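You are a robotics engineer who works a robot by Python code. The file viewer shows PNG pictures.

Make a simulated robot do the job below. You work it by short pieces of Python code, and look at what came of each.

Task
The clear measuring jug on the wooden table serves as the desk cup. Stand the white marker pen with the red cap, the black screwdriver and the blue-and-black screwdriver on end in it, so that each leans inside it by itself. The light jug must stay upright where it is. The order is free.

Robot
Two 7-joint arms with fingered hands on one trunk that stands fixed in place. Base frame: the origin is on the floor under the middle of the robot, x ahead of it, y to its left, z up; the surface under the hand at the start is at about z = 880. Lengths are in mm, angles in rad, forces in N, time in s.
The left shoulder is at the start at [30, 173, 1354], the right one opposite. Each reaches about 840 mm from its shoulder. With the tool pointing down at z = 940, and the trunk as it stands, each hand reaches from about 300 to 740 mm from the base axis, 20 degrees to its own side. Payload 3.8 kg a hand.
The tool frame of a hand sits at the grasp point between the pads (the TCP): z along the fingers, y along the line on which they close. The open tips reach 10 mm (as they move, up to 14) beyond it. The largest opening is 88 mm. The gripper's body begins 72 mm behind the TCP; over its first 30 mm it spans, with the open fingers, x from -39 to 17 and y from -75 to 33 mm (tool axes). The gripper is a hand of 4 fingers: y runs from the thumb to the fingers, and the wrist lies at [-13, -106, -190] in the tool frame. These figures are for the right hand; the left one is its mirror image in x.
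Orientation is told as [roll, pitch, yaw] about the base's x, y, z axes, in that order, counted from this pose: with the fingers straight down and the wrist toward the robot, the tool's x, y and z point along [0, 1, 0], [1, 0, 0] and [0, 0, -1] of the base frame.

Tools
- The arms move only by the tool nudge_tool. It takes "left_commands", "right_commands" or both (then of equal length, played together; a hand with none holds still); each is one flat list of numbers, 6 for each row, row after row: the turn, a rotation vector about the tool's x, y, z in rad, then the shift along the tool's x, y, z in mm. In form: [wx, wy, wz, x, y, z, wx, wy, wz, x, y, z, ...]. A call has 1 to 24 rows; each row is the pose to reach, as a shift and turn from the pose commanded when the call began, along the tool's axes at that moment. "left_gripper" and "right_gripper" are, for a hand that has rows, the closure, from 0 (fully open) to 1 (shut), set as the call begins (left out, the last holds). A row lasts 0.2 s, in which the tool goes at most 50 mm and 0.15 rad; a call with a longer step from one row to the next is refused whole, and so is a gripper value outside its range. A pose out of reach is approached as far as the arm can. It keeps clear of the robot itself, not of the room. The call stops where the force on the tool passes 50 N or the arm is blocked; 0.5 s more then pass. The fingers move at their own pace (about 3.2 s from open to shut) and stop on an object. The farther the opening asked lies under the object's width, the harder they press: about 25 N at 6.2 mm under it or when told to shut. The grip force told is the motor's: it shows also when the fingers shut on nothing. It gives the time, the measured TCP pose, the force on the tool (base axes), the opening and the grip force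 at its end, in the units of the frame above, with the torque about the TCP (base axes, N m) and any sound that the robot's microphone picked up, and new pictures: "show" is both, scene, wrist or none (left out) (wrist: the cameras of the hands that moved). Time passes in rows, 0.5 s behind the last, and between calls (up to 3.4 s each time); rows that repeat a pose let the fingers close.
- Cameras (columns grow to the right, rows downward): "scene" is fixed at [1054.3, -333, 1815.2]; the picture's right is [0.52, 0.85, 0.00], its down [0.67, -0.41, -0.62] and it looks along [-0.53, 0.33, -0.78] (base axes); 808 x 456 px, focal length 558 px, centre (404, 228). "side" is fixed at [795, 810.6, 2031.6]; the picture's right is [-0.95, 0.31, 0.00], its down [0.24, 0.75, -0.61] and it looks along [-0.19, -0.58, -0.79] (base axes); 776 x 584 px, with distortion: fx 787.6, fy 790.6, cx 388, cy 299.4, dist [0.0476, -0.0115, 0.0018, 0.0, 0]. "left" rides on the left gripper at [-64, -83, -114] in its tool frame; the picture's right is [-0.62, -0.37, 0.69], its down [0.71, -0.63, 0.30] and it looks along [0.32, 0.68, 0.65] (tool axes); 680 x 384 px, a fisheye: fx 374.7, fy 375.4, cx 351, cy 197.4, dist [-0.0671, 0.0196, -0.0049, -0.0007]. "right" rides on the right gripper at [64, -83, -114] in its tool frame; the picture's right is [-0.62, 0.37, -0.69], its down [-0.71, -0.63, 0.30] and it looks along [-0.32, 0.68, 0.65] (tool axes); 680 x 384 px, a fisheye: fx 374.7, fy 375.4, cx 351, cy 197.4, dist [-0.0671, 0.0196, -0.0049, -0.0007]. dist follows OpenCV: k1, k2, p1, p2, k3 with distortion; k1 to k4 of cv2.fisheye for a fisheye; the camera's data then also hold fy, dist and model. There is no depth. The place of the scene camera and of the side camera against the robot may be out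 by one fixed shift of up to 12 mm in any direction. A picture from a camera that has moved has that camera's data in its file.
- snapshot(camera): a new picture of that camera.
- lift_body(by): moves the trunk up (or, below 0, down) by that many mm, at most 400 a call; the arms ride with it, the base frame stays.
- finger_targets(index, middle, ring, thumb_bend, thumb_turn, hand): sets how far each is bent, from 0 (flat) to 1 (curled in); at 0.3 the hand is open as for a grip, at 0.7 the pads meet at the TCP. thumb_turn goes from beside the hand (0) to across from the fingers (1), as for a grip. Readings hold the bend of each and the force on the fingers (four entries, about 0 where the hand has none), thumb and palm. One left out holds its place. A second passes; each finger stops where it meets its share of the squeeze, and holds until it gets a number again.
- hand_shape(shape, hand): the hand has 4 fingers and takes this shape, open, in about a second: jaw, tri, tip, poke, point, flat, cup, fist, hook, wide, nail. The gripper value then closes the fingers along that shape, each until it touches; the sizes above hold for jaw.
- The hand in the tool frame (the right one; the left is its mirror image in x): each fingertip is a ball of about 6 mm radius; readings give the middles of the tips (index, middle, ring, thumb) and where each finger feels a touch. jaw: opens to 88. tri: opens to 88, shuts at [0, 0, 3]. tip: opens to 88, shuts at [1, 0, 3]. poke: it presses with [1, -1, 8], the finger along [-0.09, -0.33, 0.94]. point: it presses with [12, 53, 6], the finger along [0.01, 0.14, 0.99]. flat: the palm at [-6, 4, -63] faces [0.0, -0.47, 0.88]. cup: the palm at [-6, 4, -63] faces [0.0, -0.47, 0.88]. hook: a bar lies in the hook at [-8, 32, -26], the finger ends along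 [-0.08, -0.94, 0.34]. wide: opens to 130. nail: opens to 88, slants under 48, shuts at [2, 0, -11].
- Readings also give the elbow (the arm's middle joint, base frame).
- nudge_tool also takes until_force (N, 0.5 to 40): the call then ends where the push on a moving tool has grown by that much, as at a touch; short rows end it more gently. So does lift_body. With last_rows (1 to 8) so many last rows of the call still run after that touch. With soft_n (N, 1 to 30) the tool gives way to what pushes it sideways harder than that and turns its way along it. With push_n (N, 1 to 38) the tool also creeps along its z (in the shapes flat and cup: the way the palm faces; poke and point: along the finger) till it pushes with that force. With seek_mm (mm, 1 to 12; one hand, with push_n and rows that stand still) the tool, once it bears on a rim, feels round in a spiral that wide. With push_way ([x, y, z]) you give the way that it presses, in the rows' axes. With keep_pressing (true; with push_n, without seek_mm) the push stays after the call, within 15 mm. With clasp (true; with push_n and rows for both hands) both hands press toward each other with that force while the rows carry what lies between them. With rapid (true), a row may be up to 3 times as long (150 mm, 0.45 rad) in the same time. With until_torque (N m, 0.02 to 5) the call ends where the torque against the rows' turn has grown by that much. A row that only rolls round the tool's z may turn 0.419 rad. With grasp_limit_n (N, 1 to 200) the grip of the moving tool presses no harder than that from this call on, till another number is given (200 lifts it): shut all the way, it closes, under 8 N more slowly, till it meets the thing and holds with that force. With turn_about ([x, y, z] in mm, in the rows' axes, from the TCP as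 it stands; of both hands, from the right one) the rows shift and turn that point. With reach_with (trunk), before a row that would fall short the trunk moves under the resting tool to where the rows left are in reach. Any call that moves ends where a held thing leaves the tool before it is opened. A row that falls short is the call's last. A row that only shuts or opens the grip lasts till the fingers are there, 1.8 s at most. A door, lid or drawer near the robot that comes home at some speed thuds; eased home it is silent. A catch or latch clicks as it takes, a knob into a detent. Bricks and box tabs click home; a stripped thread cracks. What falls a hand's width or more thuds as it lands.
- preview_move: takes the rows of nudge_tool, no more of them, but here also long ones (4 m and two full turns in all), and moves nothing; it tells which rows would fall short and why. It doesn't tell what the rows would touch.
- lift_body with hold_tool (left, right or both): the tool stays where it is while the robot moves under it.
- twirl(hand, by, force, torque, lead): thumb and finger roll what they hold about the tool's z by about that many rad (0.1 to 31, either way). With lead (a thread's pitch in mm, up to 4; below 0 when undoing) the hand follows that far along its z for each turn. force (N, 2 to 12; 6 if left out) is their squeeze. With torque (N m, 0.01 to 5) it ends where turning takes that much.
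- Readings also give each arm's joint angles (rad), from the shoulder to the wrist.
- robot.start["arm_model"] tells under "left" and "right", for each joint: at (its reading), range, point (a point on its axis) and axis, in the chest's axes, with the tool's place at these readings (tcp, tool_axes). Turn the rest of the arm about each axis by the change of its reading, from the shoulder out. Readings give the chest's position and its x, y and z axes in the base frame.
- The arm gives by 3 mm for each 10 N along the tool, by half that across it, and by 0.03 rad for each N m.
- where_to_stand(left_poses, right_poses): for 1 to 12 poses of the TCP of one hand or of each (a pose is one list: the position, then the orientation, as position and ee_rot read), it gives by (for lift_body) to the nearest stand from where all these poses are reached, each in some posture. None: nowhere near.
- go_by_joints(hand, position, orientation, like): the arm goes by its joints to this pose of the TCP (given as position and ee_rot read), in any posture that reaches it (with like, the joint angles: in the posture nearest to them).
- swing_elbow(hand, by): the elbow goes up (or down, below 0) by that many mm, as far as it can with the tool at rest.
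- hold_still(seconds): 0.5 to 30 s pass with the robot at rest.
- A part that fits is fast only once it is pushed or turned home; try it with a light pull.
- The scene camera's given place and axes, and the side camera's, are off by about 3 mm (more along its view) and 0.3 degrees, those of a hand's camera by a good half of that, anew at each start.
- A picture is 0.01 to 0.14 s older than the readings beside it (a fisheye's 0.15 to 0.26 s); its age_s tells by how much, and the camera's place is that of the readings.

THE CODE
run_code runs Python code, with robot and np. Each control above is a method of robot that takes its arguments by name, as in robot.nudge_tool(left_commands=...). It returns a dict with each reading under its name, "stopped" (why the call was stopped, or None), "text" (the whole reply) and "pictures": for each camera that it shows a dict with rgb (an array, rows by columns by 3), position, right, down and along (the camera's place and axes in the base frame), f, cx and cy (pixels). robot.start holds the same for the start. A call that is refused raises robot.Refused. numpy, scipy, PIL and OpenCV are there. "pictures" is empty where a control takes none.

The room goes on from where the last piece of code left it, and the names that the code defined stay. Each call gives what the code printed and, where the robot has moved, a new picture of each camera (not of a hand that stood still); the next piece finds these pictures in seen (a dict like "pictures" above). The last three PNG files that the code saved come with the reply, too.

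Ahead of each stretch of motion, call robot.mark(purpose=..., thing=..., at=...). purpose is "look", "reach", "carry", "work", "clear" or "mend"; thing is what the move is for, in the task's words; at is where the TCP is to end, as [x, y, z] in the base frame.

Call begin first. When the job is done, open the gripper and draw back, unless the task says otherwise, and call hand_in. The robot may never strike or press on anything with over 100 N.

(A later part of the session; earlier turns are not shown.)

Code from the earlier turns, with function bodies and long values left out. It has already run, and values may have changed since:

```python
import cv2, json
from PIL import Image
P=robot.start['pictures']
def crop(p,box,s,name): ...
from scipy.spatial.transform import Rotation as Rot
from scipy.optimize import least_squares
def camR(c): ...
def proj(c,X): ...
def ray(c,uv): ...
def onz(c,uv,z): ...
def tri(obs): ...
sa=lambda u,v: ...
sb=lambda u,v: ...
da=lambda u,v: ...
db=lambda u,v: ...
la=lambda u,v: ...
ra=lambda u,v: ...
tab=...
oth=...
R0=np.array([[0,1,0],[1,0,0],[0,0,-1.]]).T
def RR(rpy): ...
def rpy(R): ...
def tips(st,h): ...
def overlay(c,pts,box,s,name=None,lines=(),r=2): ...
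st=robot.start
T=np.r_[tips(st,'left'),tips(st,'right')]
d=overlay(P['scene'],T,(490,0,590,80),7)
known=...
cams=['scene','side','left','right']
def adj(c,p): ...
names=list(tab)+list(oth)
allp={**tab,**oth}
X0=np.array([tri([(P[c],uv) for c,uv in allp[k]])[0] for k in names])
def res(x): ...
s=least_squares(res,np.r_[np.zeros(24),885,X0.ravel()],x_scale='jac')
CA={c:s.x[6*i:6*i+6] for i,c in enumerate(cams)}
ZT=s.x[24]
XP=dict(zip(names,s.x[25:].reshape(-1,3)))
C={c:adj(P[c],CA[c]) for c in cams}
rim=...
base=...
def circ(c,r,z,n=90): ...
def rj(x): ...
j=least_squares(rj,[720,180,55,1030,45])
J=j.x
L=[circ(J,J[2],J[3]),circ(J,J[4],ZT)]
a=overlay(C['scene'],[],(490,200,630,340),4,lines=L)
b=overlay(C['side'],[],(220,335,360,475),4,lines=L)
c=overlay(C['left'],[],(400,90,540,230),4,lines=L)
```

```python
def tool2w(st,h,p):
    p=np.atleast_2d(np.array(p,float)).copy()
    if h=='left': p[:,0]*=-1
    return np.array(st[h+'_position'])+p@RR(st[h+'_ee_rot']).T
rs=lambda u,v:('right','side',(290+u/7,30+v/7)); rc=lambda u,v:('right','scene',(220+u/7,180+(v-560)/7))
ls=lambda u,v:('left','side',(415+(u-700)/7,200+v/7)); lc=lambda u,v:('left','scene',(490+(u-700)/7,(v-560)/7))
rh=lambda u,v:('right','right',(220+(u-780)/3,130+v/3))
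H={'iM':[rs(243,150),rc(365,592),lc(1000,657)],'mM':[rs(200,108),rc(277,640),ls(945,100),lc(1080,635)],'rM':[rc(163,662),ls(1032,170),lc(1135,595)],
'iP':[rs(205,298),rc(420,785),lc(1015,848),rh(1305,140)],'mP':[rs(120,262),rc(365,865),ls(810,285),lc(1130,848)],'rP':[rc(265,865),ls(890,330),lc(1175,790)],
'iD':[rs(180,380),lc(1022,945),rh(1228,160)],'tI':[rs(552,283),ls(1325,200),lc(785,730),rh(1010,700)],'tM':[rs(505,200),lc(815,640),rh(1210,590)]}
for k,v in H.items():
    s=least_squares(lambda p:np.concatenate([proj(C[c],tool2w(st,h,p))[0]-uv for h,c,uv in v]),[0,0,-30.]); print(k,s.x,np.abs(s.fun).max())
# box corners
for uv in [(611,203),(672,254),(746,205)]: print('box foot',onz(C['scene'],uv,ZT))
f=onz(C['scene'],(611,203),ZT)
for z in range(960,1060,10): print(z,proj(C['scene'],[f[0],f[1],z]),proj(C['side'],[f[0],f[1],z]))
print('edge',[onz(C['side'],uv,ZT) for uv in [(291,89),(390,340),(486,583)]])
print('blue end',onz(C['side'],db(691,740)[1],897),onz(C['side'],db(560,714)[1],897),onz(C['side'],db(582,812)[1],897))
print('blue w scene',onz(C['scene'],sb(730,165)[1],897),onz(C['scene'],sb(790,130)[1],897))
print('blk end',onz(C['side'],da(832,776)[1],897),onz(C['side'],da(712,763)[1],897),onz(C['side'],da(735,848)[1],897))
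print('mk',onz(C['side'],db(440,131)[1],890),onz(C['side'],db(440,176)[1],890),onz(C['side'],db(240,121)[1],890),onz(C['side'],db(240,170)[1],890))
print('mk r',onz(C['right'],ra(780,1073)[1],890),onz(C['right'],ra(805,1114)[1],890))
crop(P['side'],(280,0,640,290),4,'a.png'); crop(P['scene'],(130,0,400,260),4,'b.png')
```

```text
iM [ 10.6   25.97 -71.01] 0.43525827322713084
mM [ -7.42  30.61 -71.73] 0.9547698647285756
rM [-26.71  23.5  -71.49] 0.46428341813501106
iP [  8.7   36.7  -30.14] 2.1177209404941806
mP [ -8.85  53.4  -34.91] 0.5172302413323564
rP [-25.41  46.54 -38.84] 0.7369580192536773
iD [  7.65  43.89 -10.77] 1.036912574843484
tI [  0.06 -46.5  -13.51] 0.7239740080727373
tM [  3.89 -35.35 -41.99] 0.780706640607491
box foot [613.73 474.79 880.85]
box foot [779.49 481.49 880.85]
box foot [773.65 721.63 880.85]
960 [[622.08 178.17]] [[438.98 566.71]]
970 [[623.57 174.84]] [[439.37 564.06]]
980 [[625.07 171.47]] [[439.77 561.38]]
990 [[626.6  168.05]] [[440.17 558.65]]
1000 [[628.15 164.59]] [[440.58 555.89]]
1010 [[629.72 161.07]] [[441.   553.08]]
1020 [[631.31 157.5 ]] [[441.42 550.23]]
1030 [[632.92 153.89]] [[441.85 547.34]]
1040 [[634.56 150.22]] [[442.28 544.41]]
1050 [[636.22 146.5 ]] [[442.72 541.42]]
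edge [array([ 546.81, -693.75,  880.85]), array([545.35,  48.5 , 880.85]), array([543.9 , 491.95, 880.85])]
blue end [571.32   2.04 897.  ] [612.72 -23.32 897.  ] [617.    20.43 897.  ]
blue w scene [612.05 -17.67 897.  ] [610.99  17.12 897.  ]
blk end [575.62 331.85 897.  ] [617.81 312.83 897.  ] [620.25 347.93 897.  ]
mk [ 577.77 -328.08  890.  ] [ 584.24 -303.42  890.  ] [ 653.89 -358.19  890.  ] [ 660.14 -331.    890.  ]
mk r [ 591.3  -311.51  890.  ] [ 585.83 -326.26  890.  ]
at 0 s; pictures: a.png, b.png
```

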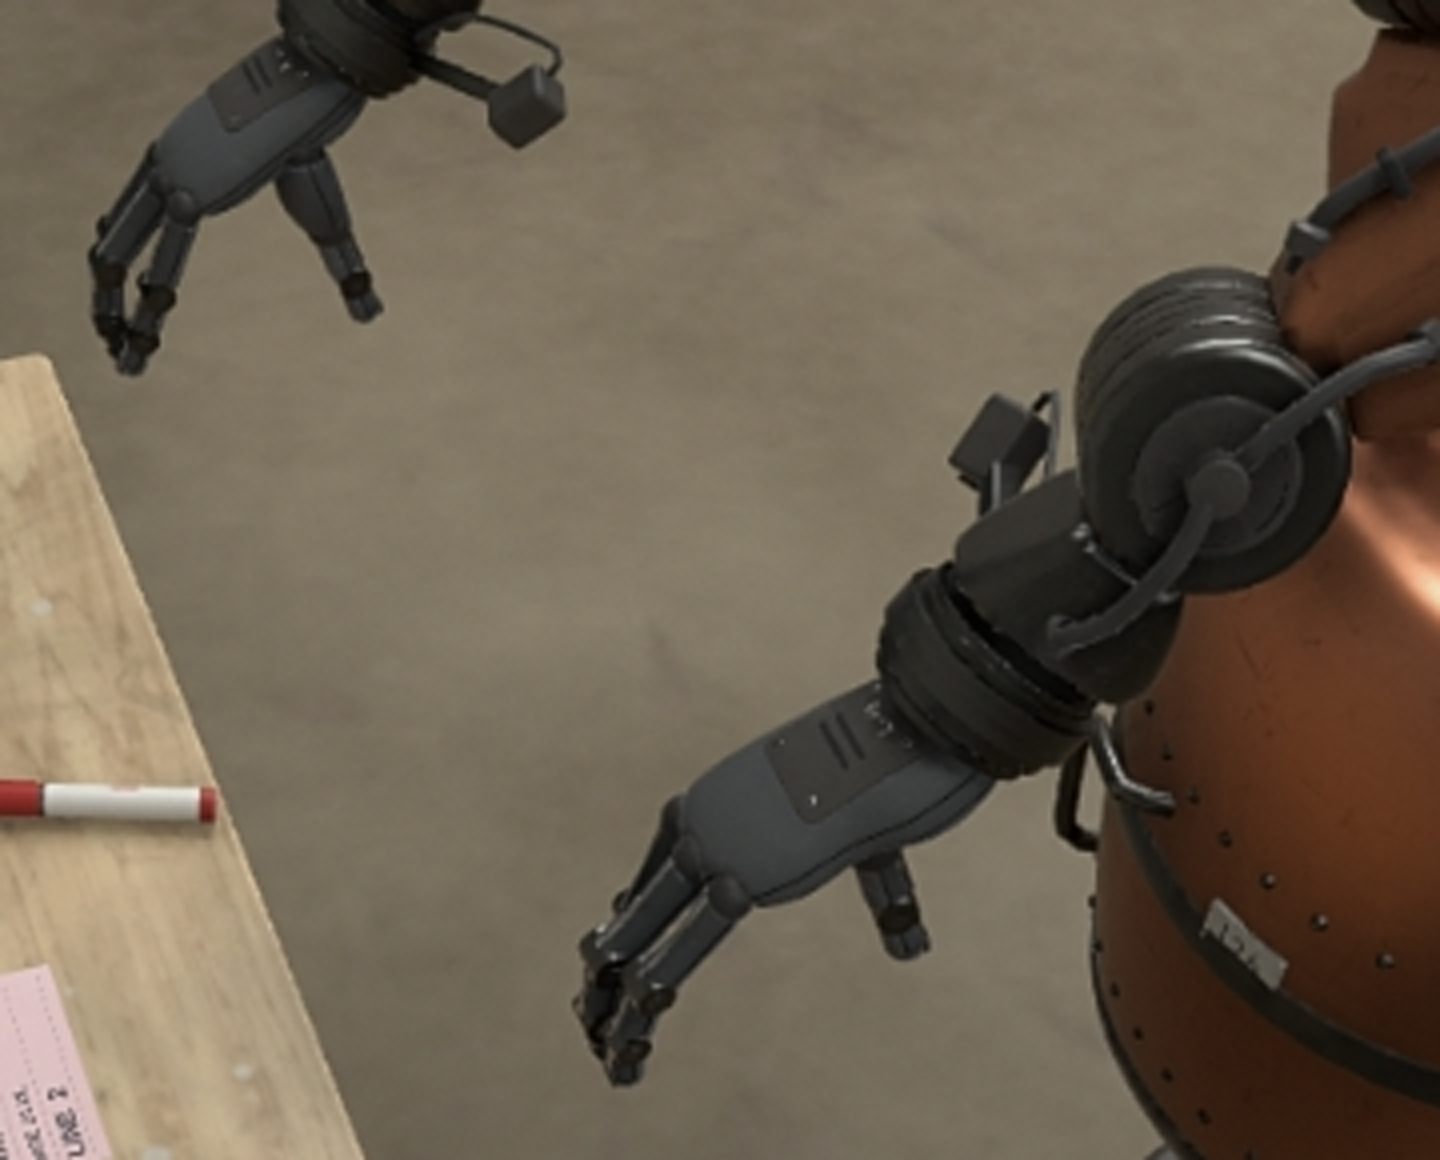

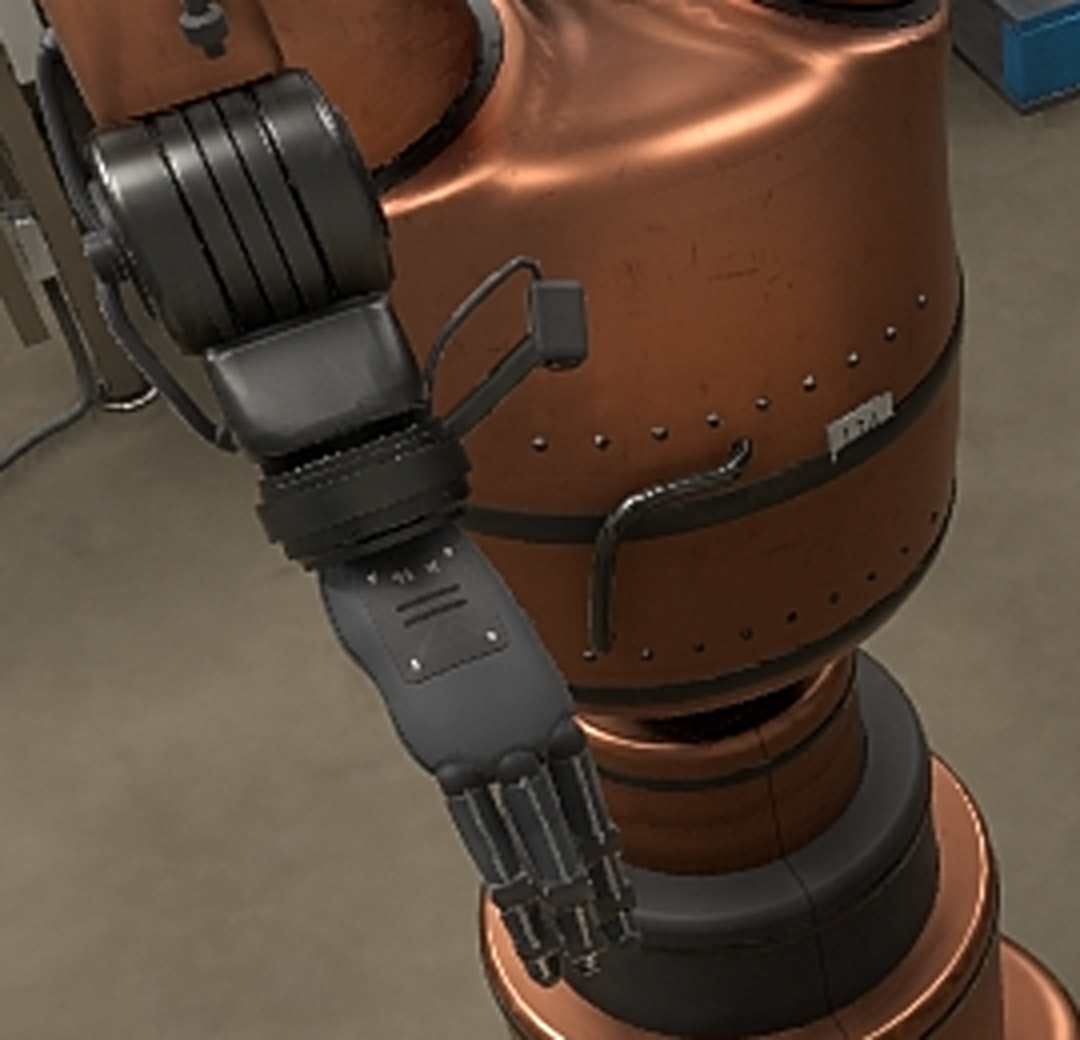

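```python
from scipy.optimize import minimize
AM=robot.start['arm_model']; CH0=np.array([0.8,0.3,1353.8])
def fk(h,q,dz=0):
    m=AM[h]; R=np.eye(3); t=np.zeros(3); pts=[]
    for i in range(7):
        p=np.array(m['point'][i]); a=np.array(m['axis'][i]); a=a/np.linalg.norm(a)
        pts.append(R@p+t); Ri=Rot.from_rotvec(a*(q[i]-m['at'][i])).as_matrix()
        t=t+R@(p-Ri@p); R=R@Ri
    o=CH0+[0,0,dz]
    return R@np.array(m['tcp'])+t+o, R@np.array(m['tool_axes']).T, np.array(pts)+o
def ik(h,p,R,q0,dz=0,w=0.3):
    rg=np.array(AM[h]['range']); q0=np.clip(q0,rg[:,0]+0.031,rg[:,1]-0.031)
    def r(q):
        a,b,_=fk(h,q,dz); return np.r_[a-p,200*Rot.from_matrix(b@R.T).as_rotvec(),w*(q-q0)]
    s=least_squares(r,q0,bounds=(rg[:,0]+0.03,rg[:,1]-0.03)); return s.x,np.linalg.norm(s.fun[:6])
for e in [0.04,0.2,0.4,0.6,0.8]:
    q=np.array(AM['right']['at']); q[3]=e; pts=fk('right',q)[2]; print(e,np.linalg.norm(pts[5]-pts[1]))
def seg(a,b,r0,r1,n=5): return np.c_[np.linspace(a,b,n),np.linspace(r0,r1,n)]
def handS(h,g):
    S=[]
    for M,Tp,bul in [((10.6,26,-71),(5,g,3),2),((-7.4,30.6,-71.7),(-9,g,3),13),((-27.5,23.5,-71.5),(-23,g,0),13)]:
        M=np.array(M);Tp=np.array(Tp); Pp=(M+Tp)/2+[0,bul,0]
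        S+=[seg(M,Pp,10,10),seg(Pp,Tp,10,6.5)]
    B=np.array([5,-25,-78.]);Tp=np.array([0,-g,2.]); Pp=(B+Tp)/2+[0,-3,0]
    S+=[seg(B,Pp,15,12),seg(Pp,Tp,11,7)]
    for x in(-25,-9,6): S.append(seg((x,18,-78),(x*0.9-2,-42,-108),14,17))
    S.append(seg((-13,-58,-126),(-13,-106,-190),38,55,4)); S.append(np.array([[66,-88,-120,22.]]))
    S=np.concatenate(S)
    if h=='left': S[:,0]*=-1
    return S
JC=np.array([731,184.7]); ZR=1027; ZF=884
def djug(X):
    # distance to the wall (cone shell), spout included roughly
    X=np.atleast_2d(X); d=X[:,:2]-JC; r=np.hypot(d[:,0],d[:,1])
    a=np.array([47.5,ZT]);b=np.array([58.3,ZR]); q=np.c_[r,X[:,2]]
    t=np.clip((q-a)@(b-a)/((b-a)@(b-a)),0,1); D=np.linalg.norm(q-a-t[:,None]*(b-a),axis=1)-1.2
    for p0,p1,rr in [((675,184,ZR-5),(663,184,ZR-5),6),((790,185,ZR-15),(822,185,ZR-20),11)]:
        p0=np.array(p0,float);p1=np.array(p1,float); t=np.clip((X-p0)@(p1-p0)/((p1-p0)@(p1-p0)),0,1)
        D=np.where(r>58,np.minimum(D,np.linalg.norm(X-p0-t[:,None]*(p1-p0),axis=1)-rr),D)
    return D
def hclear(h,p,R,g):
    S=handS(h,g); return djug(p+S[:,:3]@R.T)-S[:,3]
def wristd(h,p,R,dz):
    sg=1 if h=='right' else -1
    return np.linalg.norm(p+R@[-13*sg,-106,-190]-np.array([30.4,-173*sg,1354+dz]))
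def optm(h,a,dz,tmax,s=116):
    sg=1 if h=='right' else -1
    u=np.array([-sg*np.cos(a),0,np.sin(a)]); best=None
    def un(x): return x[:3]*100,Rot.from_rotvec(x[3:]).as_matrix()
    def con(x):
        p,R=un(x); d=R@u; e=p+d*s; t=p-d*(136-s)
        return np.r_[hclear(h,p,R,22)-9,hclear(h,p,R,14)-9,600-wristd(h,p,R,dz),100*(-d[2]-np.cos(tmax)),32-np.linalg.norm(e[:2]-JC),38-np.linalg.norm(t[:2]-JC)]/10
    for k in range(5):
        x0=np.r_[7.31,1.85,10.6,Rot.from_matrix(RR([sg*0.7,-0.3,0.3*sg])@Rot.from_rotvec(np.random.randn(3)*0.3).as_matrix()).as_rotvec()]
        r=minimize(lambda x:(un(x)[0]+un(x)[1]@u*s)[2]/100,x0,constraints={'type':'ineq','fun':con},method='SLSQP')
        if con(r.x).min()>-0.02 and (best is None or r.fun<best.fun): best=r
    if best is None: return print(h,a,dz,None)
    p,R=un(best.x); print(h,round(np.degrees(a)),dz,'drop',round(best.fun*100-ZF-4),p,rpy(R),'dir',R@u,'wd',round(wristd(h,p,R,dz)))
for h in('right','left'):
  for a in (0,25,45):
    for dz in(-100,-220): optm(h,np.radians(a),dz,np.radians(30))
```

```text
0.04 621.2057438911959
0.2 623.9113156174154
0.4 621.6902260999359
0.6 613.2672499530753
0.8 598.7269605360319
right 0 -100 drop 48 [ 721.09  207.06 1040.34] [ 1.14 -0.16 -0.41] dir [-0.03 -0.44 -0.9 ] wd 600
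right 0 -220 drop 44 [ 735.33  212.36 1032.41] [ 1.06 -0.11 -0.35] dir [-0.08 -0.49 -0.87] wd 600
right 25 -100 drop 29 [ 720.29  199.33 1028.82] [ 0.92 -0.19 -0.35] dir [ 0.1  -0.26 -0.96] wd 600
right 25 -220 drop 19 [ 733.13  208.01 1014.88] [ 0.85 -0.26 -0.28] dir [ 0.16 -0.34 -0.93] wd 600
right 45 -100 drop 25 [ 718.91  190.8  1026.79] [ 0.76 -0.21 -0.29] dir [ 0.19 -0.08 -0.98] wd 600
right 45 -220 drop 14 [ 731.98  203.02 1014.25] [ 0.79 -0.26 -0.26] dir [ 0.25 -0.07 -0.97] wd 600
left 0 -100 drop 44 [ 729.03  156.77 1032.41] [-1.06 -0.11  0.13] dir [ 0.04  0.5  -0.87] wd 600
left 0 -220 drop 44 [ 727.4   156.93 1032.41] [-1.06 -0.11  0.07] dir [ 0.06  0.5  -0.87] wd 591
left 25 -100 drop 3 [732.93 156.76 991.31] [-0.62 -0.09  0.18] dir [-0.01  0.5  -0.87] wd 584
left 25 -220 drop 3 [728.19 156.83 991.31] [-0.62 -0.09  0.01] dir [ 0.07  0.49 -0.87] wd 588
left 45 -100 drop -227 [693.89 184.08 776.56] [-0.82 -0.03  0.95] dir [ 0.04  0.   -1.  ] wd 600
left 45 -220 drop -32 [729.17 161.79 959.68] [-0.32  0.05  0.17] dir [-0.12  0.44 -0.89] wd 592
at 0 s; pictures: none, as the robot has not moved
```

```python
def graspR(h,u,a):
    u=np.array([u[0],u[1],0.]);u/=np.linalg.norm(u); sg=1 if h=='right' else -1
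    y=sg*np.cross([0,0,1],u); z=u*np.sin(a)-np.array([0,0,1.])*np.cos(a); return np.c_[np.cross(y,z),y,z]
SDs=np.array([0,20,40,60,80,100,112,122,132,145,158,170,182,194,202.]); SDr=np.array([3,3,3,3,3,3,11,13,12.5,15.5,17.3,17.5,17,16.5,15.5])
def objR(h,d,a,phi):
    # tool orientation with held axis (grip->tip) along d, rolled by phi about it
    sg=1 if h=='right' else -1
    u=np.array([-sg*np.cos(a),0,np.sin(a)]); y=np.array([1.,0,0]); y=y-d*(y@d); y/=np.linalg.norm(y); y=Rot.from_rotvec(-d*phi).apply(y)
    return np.c_[d,y,np.cross(d,y)]@np.c_[u,[0,1,0],np.cross(u,[0,1,0])].T
from scipy.optimize import brentq
def leanpose(tip,az,gap):
    D=lambda t:np.array([np.sin(t)*np.cos(az),np.sin(t)*np.sin(az),np.cos(t)])
    f=lambda t:(djug(tip+SDs[5:,None]*D(t))-SDr[5:]).min()-gap
    t=0.1
    while f(t)>0: t+=0.02
    t=brentq(f,t-0.02,t); return -D(t),t
for h,azs in(('right',(45,90,130)),('left',(-45,-90,-130))):
  for az in azs:
    for a in(3,18):
      for back in(40,20):
        A=np.radians(az); tip=np.r_[JC-back*np.array([np.cos(A),np.sin(A)]),ZF]
        d,t=leanpose(tip,A,2); p=tip-d*190; out=[]
        for phi in np.radians(np.arange(-80,81,10)):
            R=objR(h,d,np.radians(a),phi); pp=p-R[:,2]*4
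            if wristd(h,pp,R,-200)<608: out.append((round(hclear(h,pp,R,31).min(),1),round(np.degrees(phi)),round(wristd(h,pp,R,-200))))
        print(h,az,a,back,'lean',round(np.degrees(t)),max(out) if out else None)
def interp(p0,Ra,p1,Rb,n):
    w=Rot.from_matrix(Ra.T@Rb).as_rotvec(); return [(np.array(p0)+(np.array(p1)-p0)*s,Ra@Rot.from_rotvec(w*s).as_matrix()) for s in np.linspace(0,1,n+1)[1:]]
def simq(h,ways,q,dz):
    p,R,_=fk(h,q,dz)
    for p1,R1 in ways:
        for pp,RRr in interp(p,R,p1,R1,8): q,e=ik(h,pp,RRr,q,dz)
        print(h,np.array(p1),'q',q,'err',round(e,1),'elbow',fk(h,q,dz)[2][3]); p,R=np.array(p1,float),R1
um=np.array([0.935,-0.355,0]); Rm=graspR('right',um,np.radians(25))
simq('right',[([570,-311,893],Rm),([735,205,1170],RR([.85,-.26,-.28])),([735,205,1015],RR([.85,-.26,-.28]))],np.array(AM['right']['at']),-200)
Rk=graspR('left',[1,-0.012],np.radians(15))
simq('left',[([600,331,900],Rk),([731,160,1230],RR([-1.2,0,0.2])),([731,150,1055],RR([-.85,0,.3]))],np.array(AM['left']['at']),-200)
print(robot.where_to_stand(right_poses=[[570,-311,893,*rpy(Rm)],[735,205,1170,.85,-.26,-.28],[735,205,1015,.85,-.26,-.28]])['text'])
```

```text
right 45 3 40 lean 28 None
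right 45 3 20 lean 22 None
right 45 18 40 lean 28 None
right 45 18 20 lean 22 None
right 90 3 40 lean 28 (np.float64(13.7), -20, 602)
right 90 3 20 lean 22 (np.float64(22.3), -30, 595)
right 90 18 40 lean 28 None
right 90 18 20 lean 22 (np.float64(22.8), -30, 607)
right 130 3 40 lean 28 (np.float64(12.3), -40, 574)
right 130 3 20 lean 22 (np.float64(21.9), 0, 604)
right 130 18 40 lean 28 (np.float64(12.9), -50, 582)
right 130 18 20 lean 22 (np.float64(22.6), -50, 581)
left -45 3 40 lean 28 (np.float64(13.9), 60, 528)
left -45 3 20 lean 22 (np.float64(22.5), 70, 531)
left -45 18 40 lean 28 (np.float64(16.4), 50, 551)
left -45 18 20 lean 22 (np.float64(23.5), 60, 542)
left -90 3 40 lean 28 (np.float64(13.7), 20, 544)
left -90 3 20 lean 22 (np.float64(22.3), 30, 519)
left -90 18 40 lean 28 (np.float64(16.0), 10, 571)
left -90 18 20 lean 22 (np.float64(23.6), 20, 542)
left -130 3 40 lean 28 (np.float64(12.3), 40, 497)
left -130 3 20 lean 22 (np.float64(21.9), 0, 594)
left -130 18 40 lean 28 (np.float64(13.3), -10, 607)
left -130 18 20 lean 22 (np.float64(22.6), 60, 458)
right [ 570 -311  893] q [ 1.05  1.08  0.92  1.55 -0.78  0.45 -1.45] err 0.0 elbow [ 202.33 -444.96 1195.38]
right [ 735  205 1170] q [-0.68  1.3  -0.63  0.68  0.54  0.2   0.63] err 0.0 elbow [ 290.7   -19.82 1271.98]
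right [ 735  205 1015] q [-0.52  1.46 -0.29  0.76  0.4  -0.13  0.49] err 0.0 elbow [ 316.95  -30.71 1206.63]
left [600 331 900] q [ 0.79  1.32  1.02  0.79 -0.64  1.24 -1.93] err 0.0 elbow [ 274.35  387.24 1143.17]
left [ 731  160 1230] q [ 0.19  1.26  1.24  0.06 -0.5   1.11  0.23] err 19.8 elbow [ 341.33  229.5  1227.82]
left [ 731  150 1055] q [ 0.18  1.45  1.23  0.06 -0.83  1.    0.16] err 43.4 elbow [ 352.73  206.64 1169.71]
by: None
at 0 s; pictures: scene, side
```

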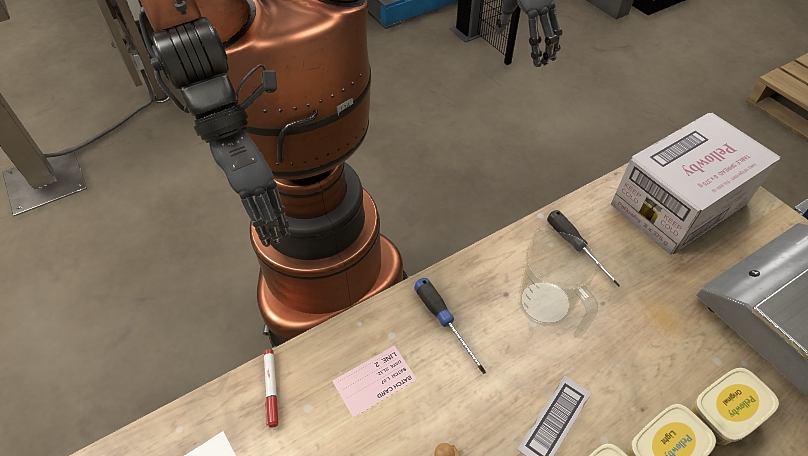

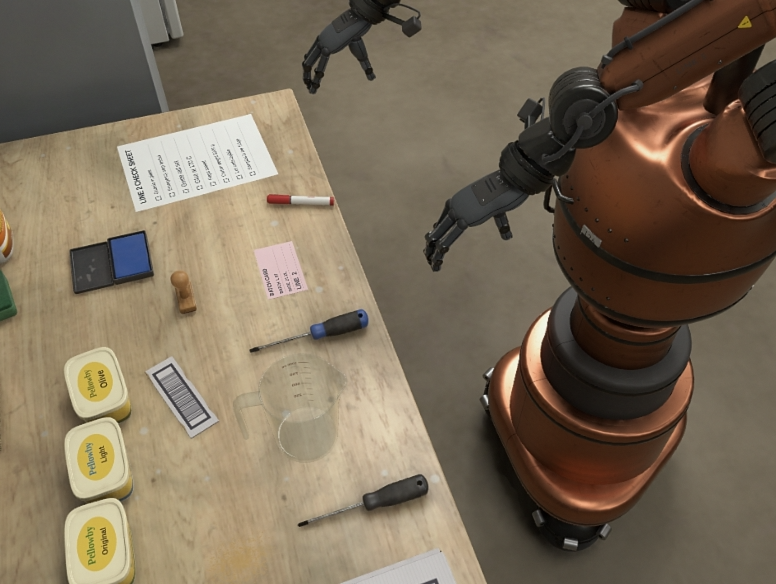

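```python
def rel(p0,Ra,p,R): return [float(v) for v in np.r_[Rot.from_matrix(Ra.T@R).as_rotvec(),Ra.T@(np.array(p,float)-p0)]]
def pose(h): return np.array(st[h+'_position'],float),RR(st[h+'_ee_rot'])
def prev(h,ways,off=0):
    p0,Ra=pose(h); rows=sum([rel(p0,Ra,np.array(p,float)+[0,0,off],R) for p,R in ways],[])
    r=robot.preview_move(**{h+'_commands':rows}); print(r['text']); return r
Rj=RR([.85,-.26,-.28])
for ps in [[570,-311,893,*rpy(Rm)],[735,205,1170,.85,-.26,-.28],[735,205,1015,.85,-.26,-.28],[720,195,1015,.85,-.26,-.28],[700,190,1015,.85,-.26,-.28]]:
    print(np.array(ps),wristd('right',np.array(ps[:3]),RR(ps[3:]),-200),robot.where_to_stand(right_poses=[[float(v) for v in ps]])['text'])
r=prev('right',[([570,-311,893],Rm),([735,205,1170],Rj),([735,205,1015],Rj)],200); print(r.keys())
```

```text
[ 570.   -311.    893.     -0.44    0.      1.21] 493.95247751167483 by: -200.0
[ 735.    205.   1170.      0.85   -0.26   -0.28] 607.9097098885825 by: None
[ 735.    205.   1015.      0.85   -0.26   -0.28] 602.0185196131995 by: None
[ 720.    195.   1015.      0.85   -0.26   -0.28] 584.2058521093657 by: -200.0
[ 700.    190.   1015.      0.85   -0.26   -0.28] 564.1807828294001 by: -200.0
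every row is in reach
right fingertips at the last pose, as now bent (base frame): [[781.0, 197.0, 1231.0], [782.0, 187.0, 1220.0], [781.0, 176.0, 1212.0], [689.0, 219.0, 1202.0]]
dict_keys(['stopped', 'text', 'every row is in reach', 'right fingertips at the last pose, as now bent (base frame)', 'pictures'])
at 0 s; pictures: scene, side
```

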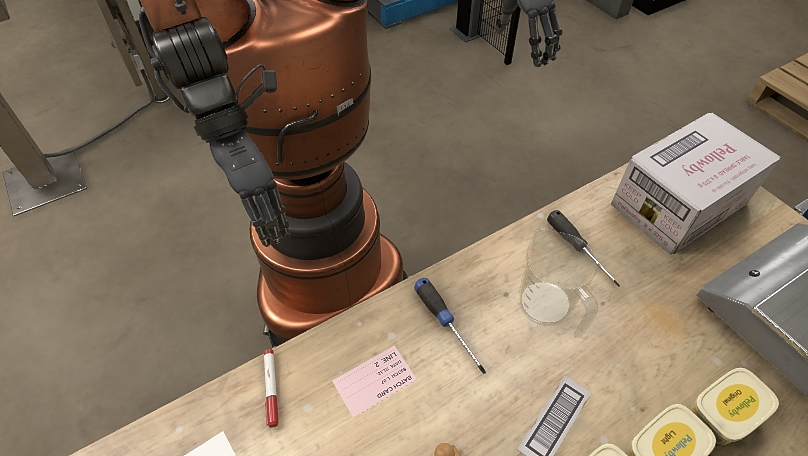

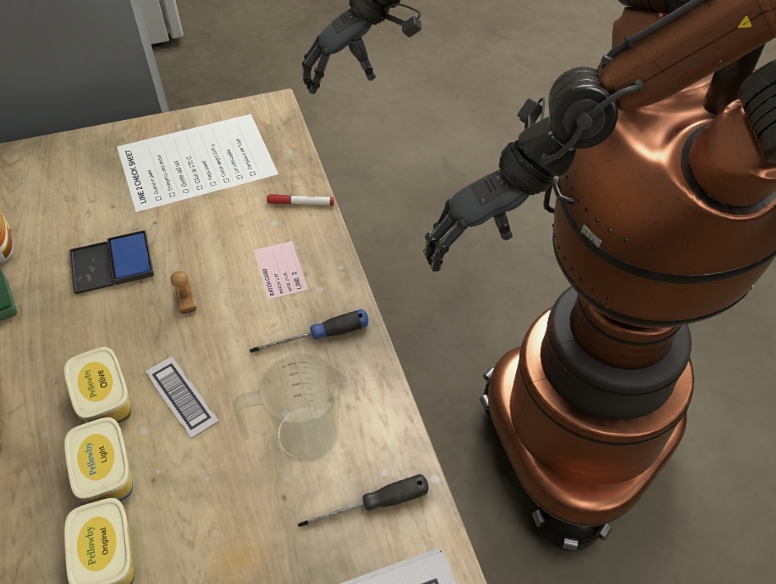

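```python
from scipy.ndimage import gaussian_filter1d
def dense(p0,Ra,ways,v,w,blend):
    Ps=[np.array(p0,float)];Rs=[Ra]
    for p,R in ways:
        p=np.array(p,float); ang=np.linalg.norm(Rot.from_matrix(Rs[-1].T@R).as_rotvec())
        n=max(2,int(np.ceil(20*max(np.linalg.norm(p-Ps[-1])/v,ang/w))))
        for a,b in interp(Ps[-1],Rs[-1],p,R,n): Ps.append(a);Rs.append(b)
    A=np.array([rel(p0,Ra,a,b) for a,b in zip(Ps,Rs)])
    if blend and len(ways)>1:
        k=len(A)-1; B=np.r_[2*A[0]-A[:0:-1],A,2*A[-1]-A[-2::-1]]; A=gaussian_filter1d(B,20*blend,axis=0)[k:2*k+1]
    return A
def plan(ways,v=40,w=0.12,blend=0.6,n=None):
    D={h:dense(*pose(h),W,v,w,blend) for h,W in ways.items()}
    N=n or min(24,int(np.ceil(max(len(A) for A in D.values())/20))+2)
    sp=np.minimum(1,np.minimum(np.arange(1,N+1),np.arange(N,0,-1))/3); s=np.cumsum(sp)/sp.sum()
    return {h:np.array([np.interp(s,np.linspace(0,1,len(A)),A[:,i]) for i in range(6)]).T for h,A in D.items()}
def absrows(h,rows):
    p0,Ra=pose(h); return [(p0+Ra@r[3:],Ra@Rot.from_rotvec(r[:3]).as_matrix()) for r in rows]
def upd(r,hs=('right',)):
    global st
    st={**st,**{k:v for k,v in r.items()}}
    print('t',r.get('t'),'stopped',r['stopped'],{k:v for k,v in r.items() if not k.startswith(('left_','right_','chest axes')) and k not in('text','pictures','t','stopped')})
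    for h in hs: print({k[len(h)+1:]:v for k,v in r.items() if k.startswith(h+'_')})
    return r
def go(ways,v=40,w=0.12,blend=0.6,n=None,**kw):
    rows=plan(ways,v,w,blend,n)
    return upd(robot.nudge_tool(**{h+'_commands':[float(x) for x in A.ravel()] for h,A in rows.items()},**kw),list(ways))
mk_tail=np.array([550.7,-304.3,890]); pm=mk_tail+um*21; pm[2]=894
Rk=graspR('left',[1,-0.012],np.radians(8))
robot.mark(purpose='reach',thing='white marker pen with the red cap',at=[float(x) for x in pm])
upd(robot.lift_body(by=-200),['left','right'])
upd(robot.hand_shape(shape='tri',hand='right'))
r=go({'right':[(pm+[-8,3,50],Rm)],'left':[([588,333,990],Rk)]},right_gripper=0.52,left_gripper=0.28)
```

```text
t 3.0 stopped None {'trunk travel left (down, up)': [-161.0, 429.0], 'chest position': [0.3, -0.0, 1153.9]}
{'position': [500.8, 221.7, 1102.3], 'ee_rot': [0.001, 0.0, 0.0], 'contact_force': [0.2, 0.0, -0.8], 'ft_torque': [0.01, 0.01, -0.01], 'gripper_width': 87.6, 'grasp_force': 0.0, 'shape': 'jaw', 'bend': [0.3, 0.3, 0.3, 0.3, 0.97], 'finger forces': [0.1, 0.0, 0.0, 0.0, 0.1, 0.0], 'fingertips': [[-5.6, 49.3, 2.0], [8.9, 48.9, 2.4], [23.1, 49.5, 0.2], [0.1, -49.6, 0.9]], 'joint angles': [-0.063, 0.234, -0.101, 1.997, -0.81, 0.33, 0.552], 'elbow': [139.8, 274.7, 1441.0]}
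{'position': [540.4, -234.8, 1025.7], 'ee_rot': [0.001, 0.0, 0.0], 'contact_force': [0.2, -0.8, -0.3], 'ft_torque': [0.0, 0.03, 0.0], 'gripper_width': 87.8, 'grasp_force': 0.0, 'shape': 'jaw', 'bend': [0.3, 0.3, 0.3, 0.3, 0.97], 'finger forces': [0.0, 0.0, 0.0, 0.0, 0.1, 0.0], 'fingertips': [[5.3, 49.0, 1.4], [-9.1, 50.0, 3.1], [-22.3, 50.4, -0.5], [0.0, -50.1, 0.2]], 'joint angles': [-0.251, 0.499, -0.464, 1.918, -0.11, 0.079, -0.096], 'elbow': [209.7, -237.2, 1417.6]}
t 3.9 stopped None {'trunk travel left (down, up)': [-161.0, 429.0], 'chest position': [0.2, 0.1, 1153.8]}
{'position': [540.3, -234.6, 1025.3], 'ee_rot': [0.001, 0.0, 0.0], 'contact_force': [0.1, 0.2, -0.7], 'ft_torque': [0.0, 0.0, 0.02], 'gripper_width': 86.5, 'grasp_force': 0.1, 'shape': 'tri', 'bend': [0.31, 0.3, 0.93, 0.3, 0.97], 'finger forces': [0.1, 0.1, 0.0, 0.1, 0.1, 0.0], 'fingertips': [[7.2, 48.9, 1.5], [-7.4, 50.4, 3.1], [-21.3, -6.7, -43.6], [0.0, -50.1, 0.2]], 'joint angles': [-0.251, 0.499, -0.464, 1.918, -0.11, 0.079, -0.096], 'elbow': [209.7, -237.2, 1417.6]}
t 7.5 stopped None {"left joints allow a turn about the tool's z of": [0.175, -4.189], "right joints allow a turn about the tool's z of": [6.283, -2.443], 'trunk travel left (down, up)': [-161.0, 429.0], 'chest position': [0.4, 0.1, 1153.8]}
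{'position': [563.1, -309.5, 944.4], 'ee_rot': [-0.44, -0.001, 1.205], 'contact_force': [0.2, -0.6, 0.6], 'ft_torque': [0.0, -0.01, -0.01], 'gripper_width': 41.3, 'grasp_force': 0.0, 'shape': 'tri', 'bend': [0.51, 0.51, 0.95, 0.52, 1.0], 'finger forces': [0.0, 0.0, 0.1, 0.0, 0.0, 0.0], 'fingertips': [[6.8, 27.3, 3.3], [-6.7, 26.8, 2.9], [-21.0, -5.3, -45.6], [0.2, -26.2, 1.7]], 'joint angles': [1.066, 0.956, 0.969, 1.623, -0.723, 0.475, -1.41], 'elbow': [187.6, -444.6, 1234.6]}
{'position': [587.1, 332.0, 990.5], 'ee_rot': [0.142, 0.0, -1.585], 'contact_force': [-0.1, -0.3, -0.9], 'ft_torque': [-0.04, -0.03, -0.01], 'gripper_width': 63.0, 'grasp_force': 0.0, 'shape': 'jaw', 'bend': [0.41, 0.41, 0.41, 0.42, 0.99], 'finger forces': [0.1, 0.1, 0.1, 0.0, 0.0, 0.1], 'fingertips': [[-4.7, 38.0, 3.4], [9.1, 37.2, 2.7], [22.6, 37.3, 0.1], [-0.4, -37.8, 3.0]], 'joint angles': [0.67, 1.141, 0.843, 0.703, -0.431, 1.449, -1.847], 'elbow': [286.0, 370.7, 1201.3]}
at 7 s; pictures: scene, right, left, side
```

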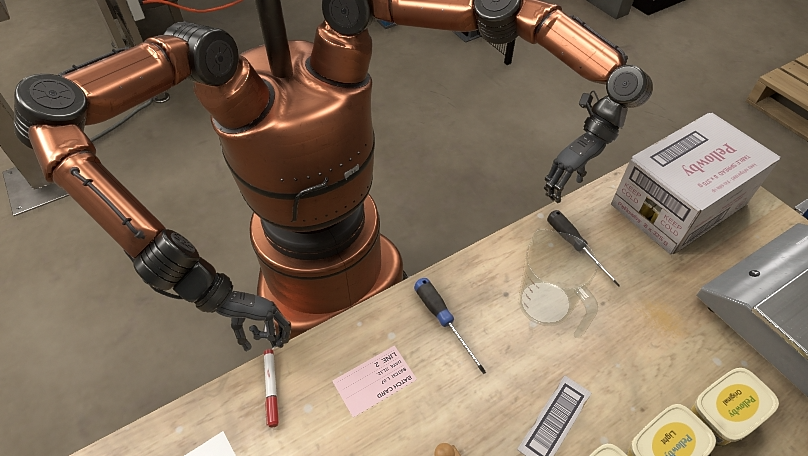

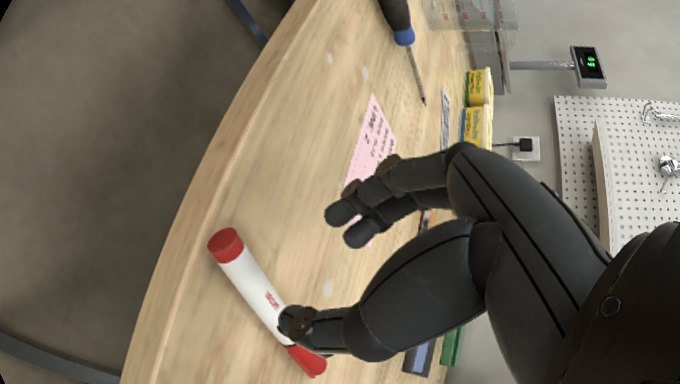

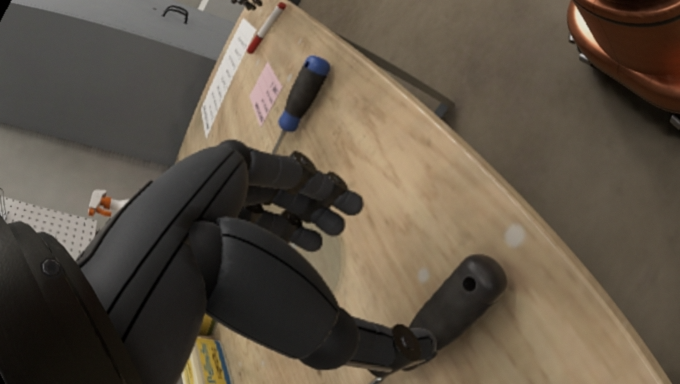

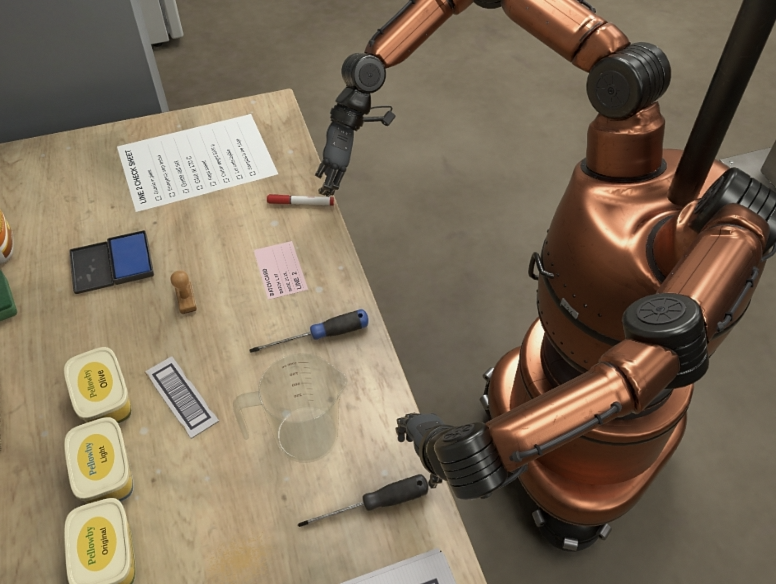

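```python
def cal(name,c):
    if name in('scene','side'): return adj(c,CA[name])
    M=camR(c).T@camR(P[name]); return adj(c,np.r_[M@CA[name][:3],M@CA[name][3:]])
def rings(p,d,ss,rs):
    d=np.array(d,float);d/=np.linalg.norm(d); a=np.cross(d,[0.1,0.2,1]);a/=np.linalg.norm(a);b=np.cross(d,a);t=np.linspace(0,2*np.pi,30)[:,None]
    return [p+d*s+r*(np.cos(t)*a+np.sin(t)*b) for s,r in zip(ss,rs)]
S1={k:cal(k,v) for k,v in seen.items()}
pts=[XP[k] for k in XP]
overlay(S1['right'],pts,(180,0,540,384),3,'a.png',lines=rings(mk_tail,um,[0,8,45,85,136],[8.5,8.5,8.5,9,9])+L)
overlay(S1['left'],pts,(220,0,580,384),3,'b.png',lines=rings(np.array([780.7,329.3,885]),[-205,2.6,16],SDs,SDr)+L)
print(tips(st,'right'))
```

```text
[[ 568.43 -282.3   938.55]
 [ 579.5  -287.08  944.66]
 [ 560.79 -314.34  994.6 ]
 [ 554.24 -334.16  942.75]]
at 7 s; pictures: a.png, b.png
```

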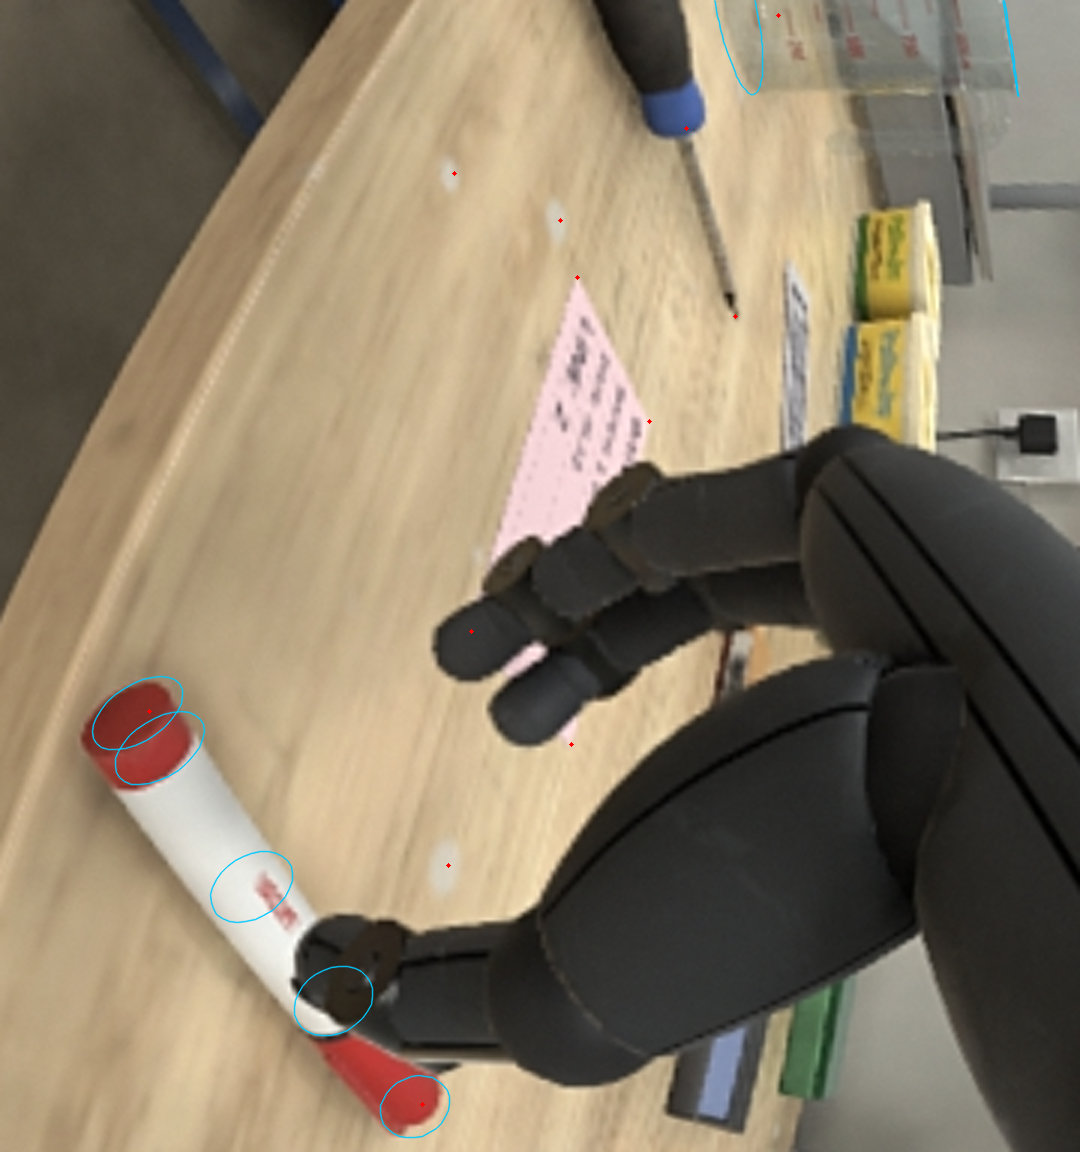

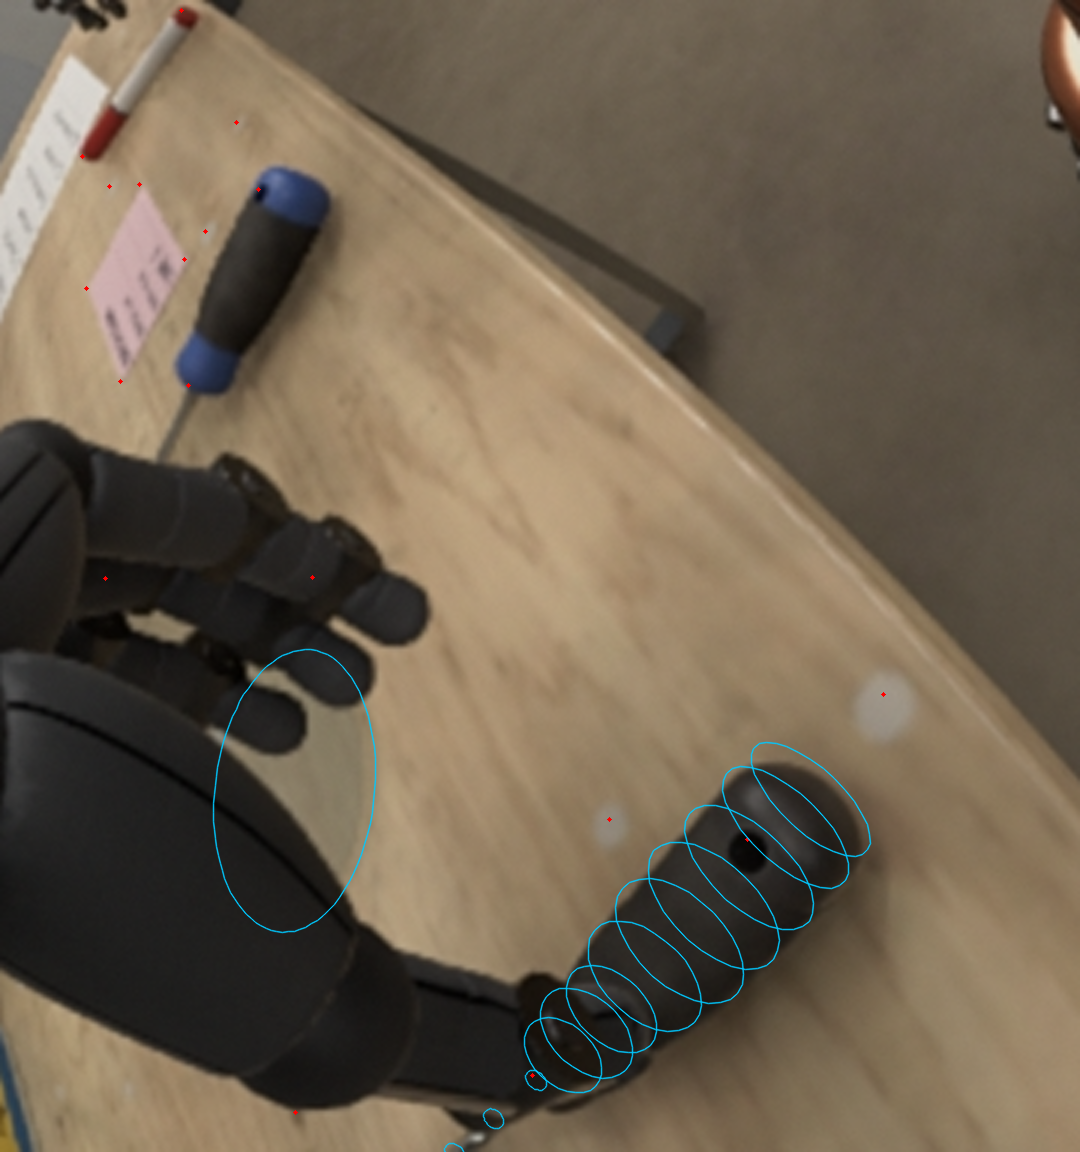

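```python
ZT=880.2
pm=np.array([550.5,-304.8,0])+um*20; pm[2]=892.3
r=go({'right':[(pm,Rm)]},v=12,until_force=4)
print(tips(st,'right'))
r=upd(robot.nudge_tool(right_commands=[0]*6,right_gripper=1.0,grasp_limit_n=8))
print(tips(st,'right'))
```

```text
t 10.0 stopped None {"right joints allow a turn about the tool's z of": [6.283, -2.443], 'trunk travel left (down, up)': [-161.0, 429.0], 'chest position': [0.1, 0.2, 1153.8]}
{'position': [566.3, -309.1, 892.6], 'ee_rot': [-0.437, -0.005, 1.208], 'contact_force': [0.5, -0.5, 0.8], 'ft_torque': [0.02, -0.05, -0.02], 'gripper_width': 41.5, 'grasp_force': 0.0, 'shape': 'tri', 'bend': [0.51, 0.51, 0.95, 0.52, 1.0], 'finger forces': [1.0, 0.0, 0.0, 0.1, 0.0, 0.1], 'fingertips': [[6.8, 27.3, 3.3], [-6.7, 26.8, 2.9], [-21.0, -5.3, -45.6], [0.2, -26.2, 1.7]], 'touch': [[9.8, 27.6, 10.2], None, None, None], 'joint angles': [1.047, 1.068, 0.911, 1.564, -0.759, 0.428, -1.457], 'elbow': [201.1, -447.2, 1200.7]}
[[ 571.54 -281.86  886.87]
 [ 582.63 -286.64  892.94]
 [ 564.08 -314.19  942.78]
 [ 557.51 -333.78  890.84]]
t 12.5 stopped None {"right joints allow a turn about the tool's z of": [6.283, -2.443], 'trunk travel left (down, up)': [-161.0, 429.0], 'chest position': [0.0, 0.3, 1153.8]}
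{'position': [566.9, -309.9, 893.8], 'ee_rot': [-0.436, 0.004, 1.215], 'contact_force': [1.3, 0.4, 5.1], 'mean force': [0.66, 0.99, 3.85], 'ft_torque': [0.06, 0.0, 0.02], 'gripper_width': 10.6, 'grasp_force': 7.8, 'shape': 'tri', 'bend': [0.65, 0.67, 0.98, 0.63, 1.0], 'finger forces': [9.1, 2.0, 0.0, 0.0, 6.7, 0.0], 'fingertips': [[8.1, 9.4, 3.7], [-7.6, 9.7, 2.8], [-21.0, -6.2, -50.1], [-1.3, -13.6, 1.6]], 'touch': [[8.2, 8.2, 6.8], [-6.2, 7.0, 4.3], None, [-0.4, -10.0, 4.3]], 'joint angles': [1.045, 1.068, 0.913, 1.56, -0.759, 0.44, -1.463], 'elbow': [201.1, -447.2, 1200.7]}
[[ 564.75 -299.1   886.99]
 [ 577.85 -303.62  894.43]
 [ 562.83 -314.77  948.11]
 [ 563.9  -323.3   892.95]]
at 12 s; pictures: scene, right, side
```

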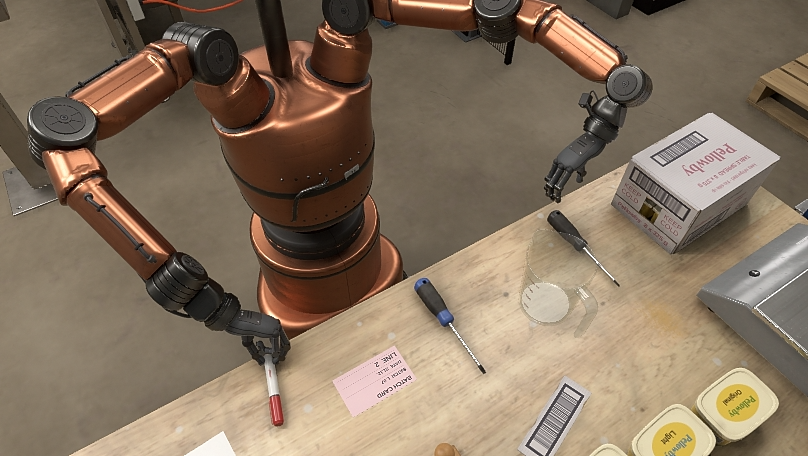

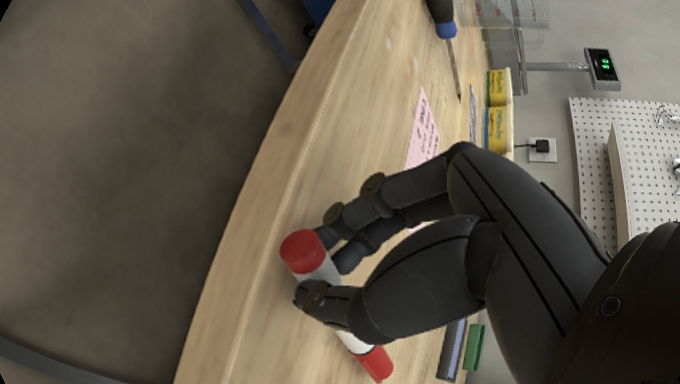

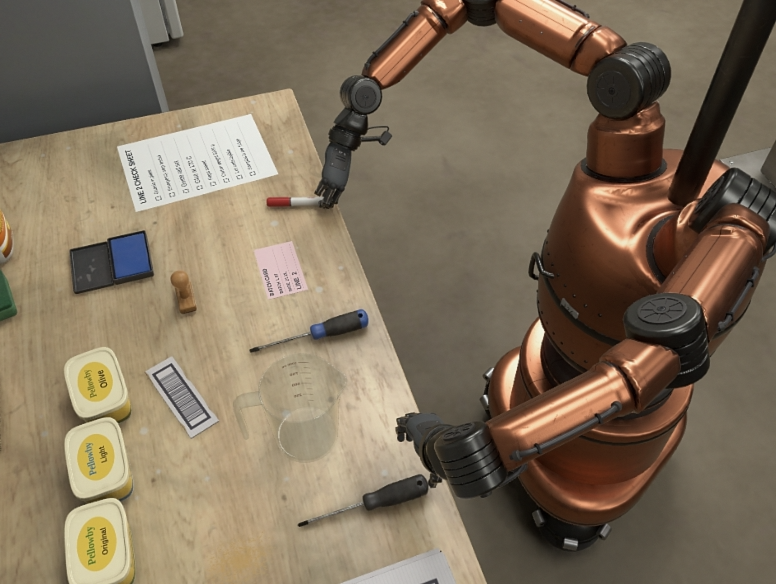

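```python
crop(seen['right'],(250,190,430,384),5,'a.png')
robot.mark(purpose='carry',thing='white marker pen with the red cap',at=[733,203,1012])
p,R=pose('right')
r=go({'right':[(p+[0,0,25],R)]},v=10)
c=robot.snapshot(camera='right')['pictures']['right']; crop(c,(250,190,430,384),5,'b.png')
```

```text
t 13.8 stopped None {"right joints allow a turn about the tool's z of": [6.283, -2.443], 'trunk travel left (down, up)': [-161.0, 429.0], 'chest position': [0.2, 0.1, 1153.8]}
{'position': [566.4, -309.8, 918.0], 'ee_rot': [-0.436, 0.005, 1.214], 'contact_force': [0.9, 0.2, -0.4], 'ft_torque': [0.02, 0.01, 0.0], 'gripper_width': 10.2, 'grasp_force': 5.7, 'shape': 'tri', 'bend': [0.65, 0.68, 1.0, 0.64, 1.0], 'finger forces': [4.6, 0.6, 0.0, 0.1, 5.0, 0.0], 'fingertips': [[7.6, 10.6, 4.7], [-7.0, 9.1, 1.8], [-21.3, -3.7, -53.9], [0.0, -14.2, 2.8]], 'touch': [[6.8, 6.6, 4.6], [-5.0, 5.0, 4.7], None, [0.2, -10.4, 4.3]], 'joint angles': [1.047, 1.018, 0.934, 1.578, -0.738, 0.466, -1.445], 'elbow': [195.7, -441.9, 1216.3]}
at 14 s; pictures: scene, right, side, a.png, b.png
```

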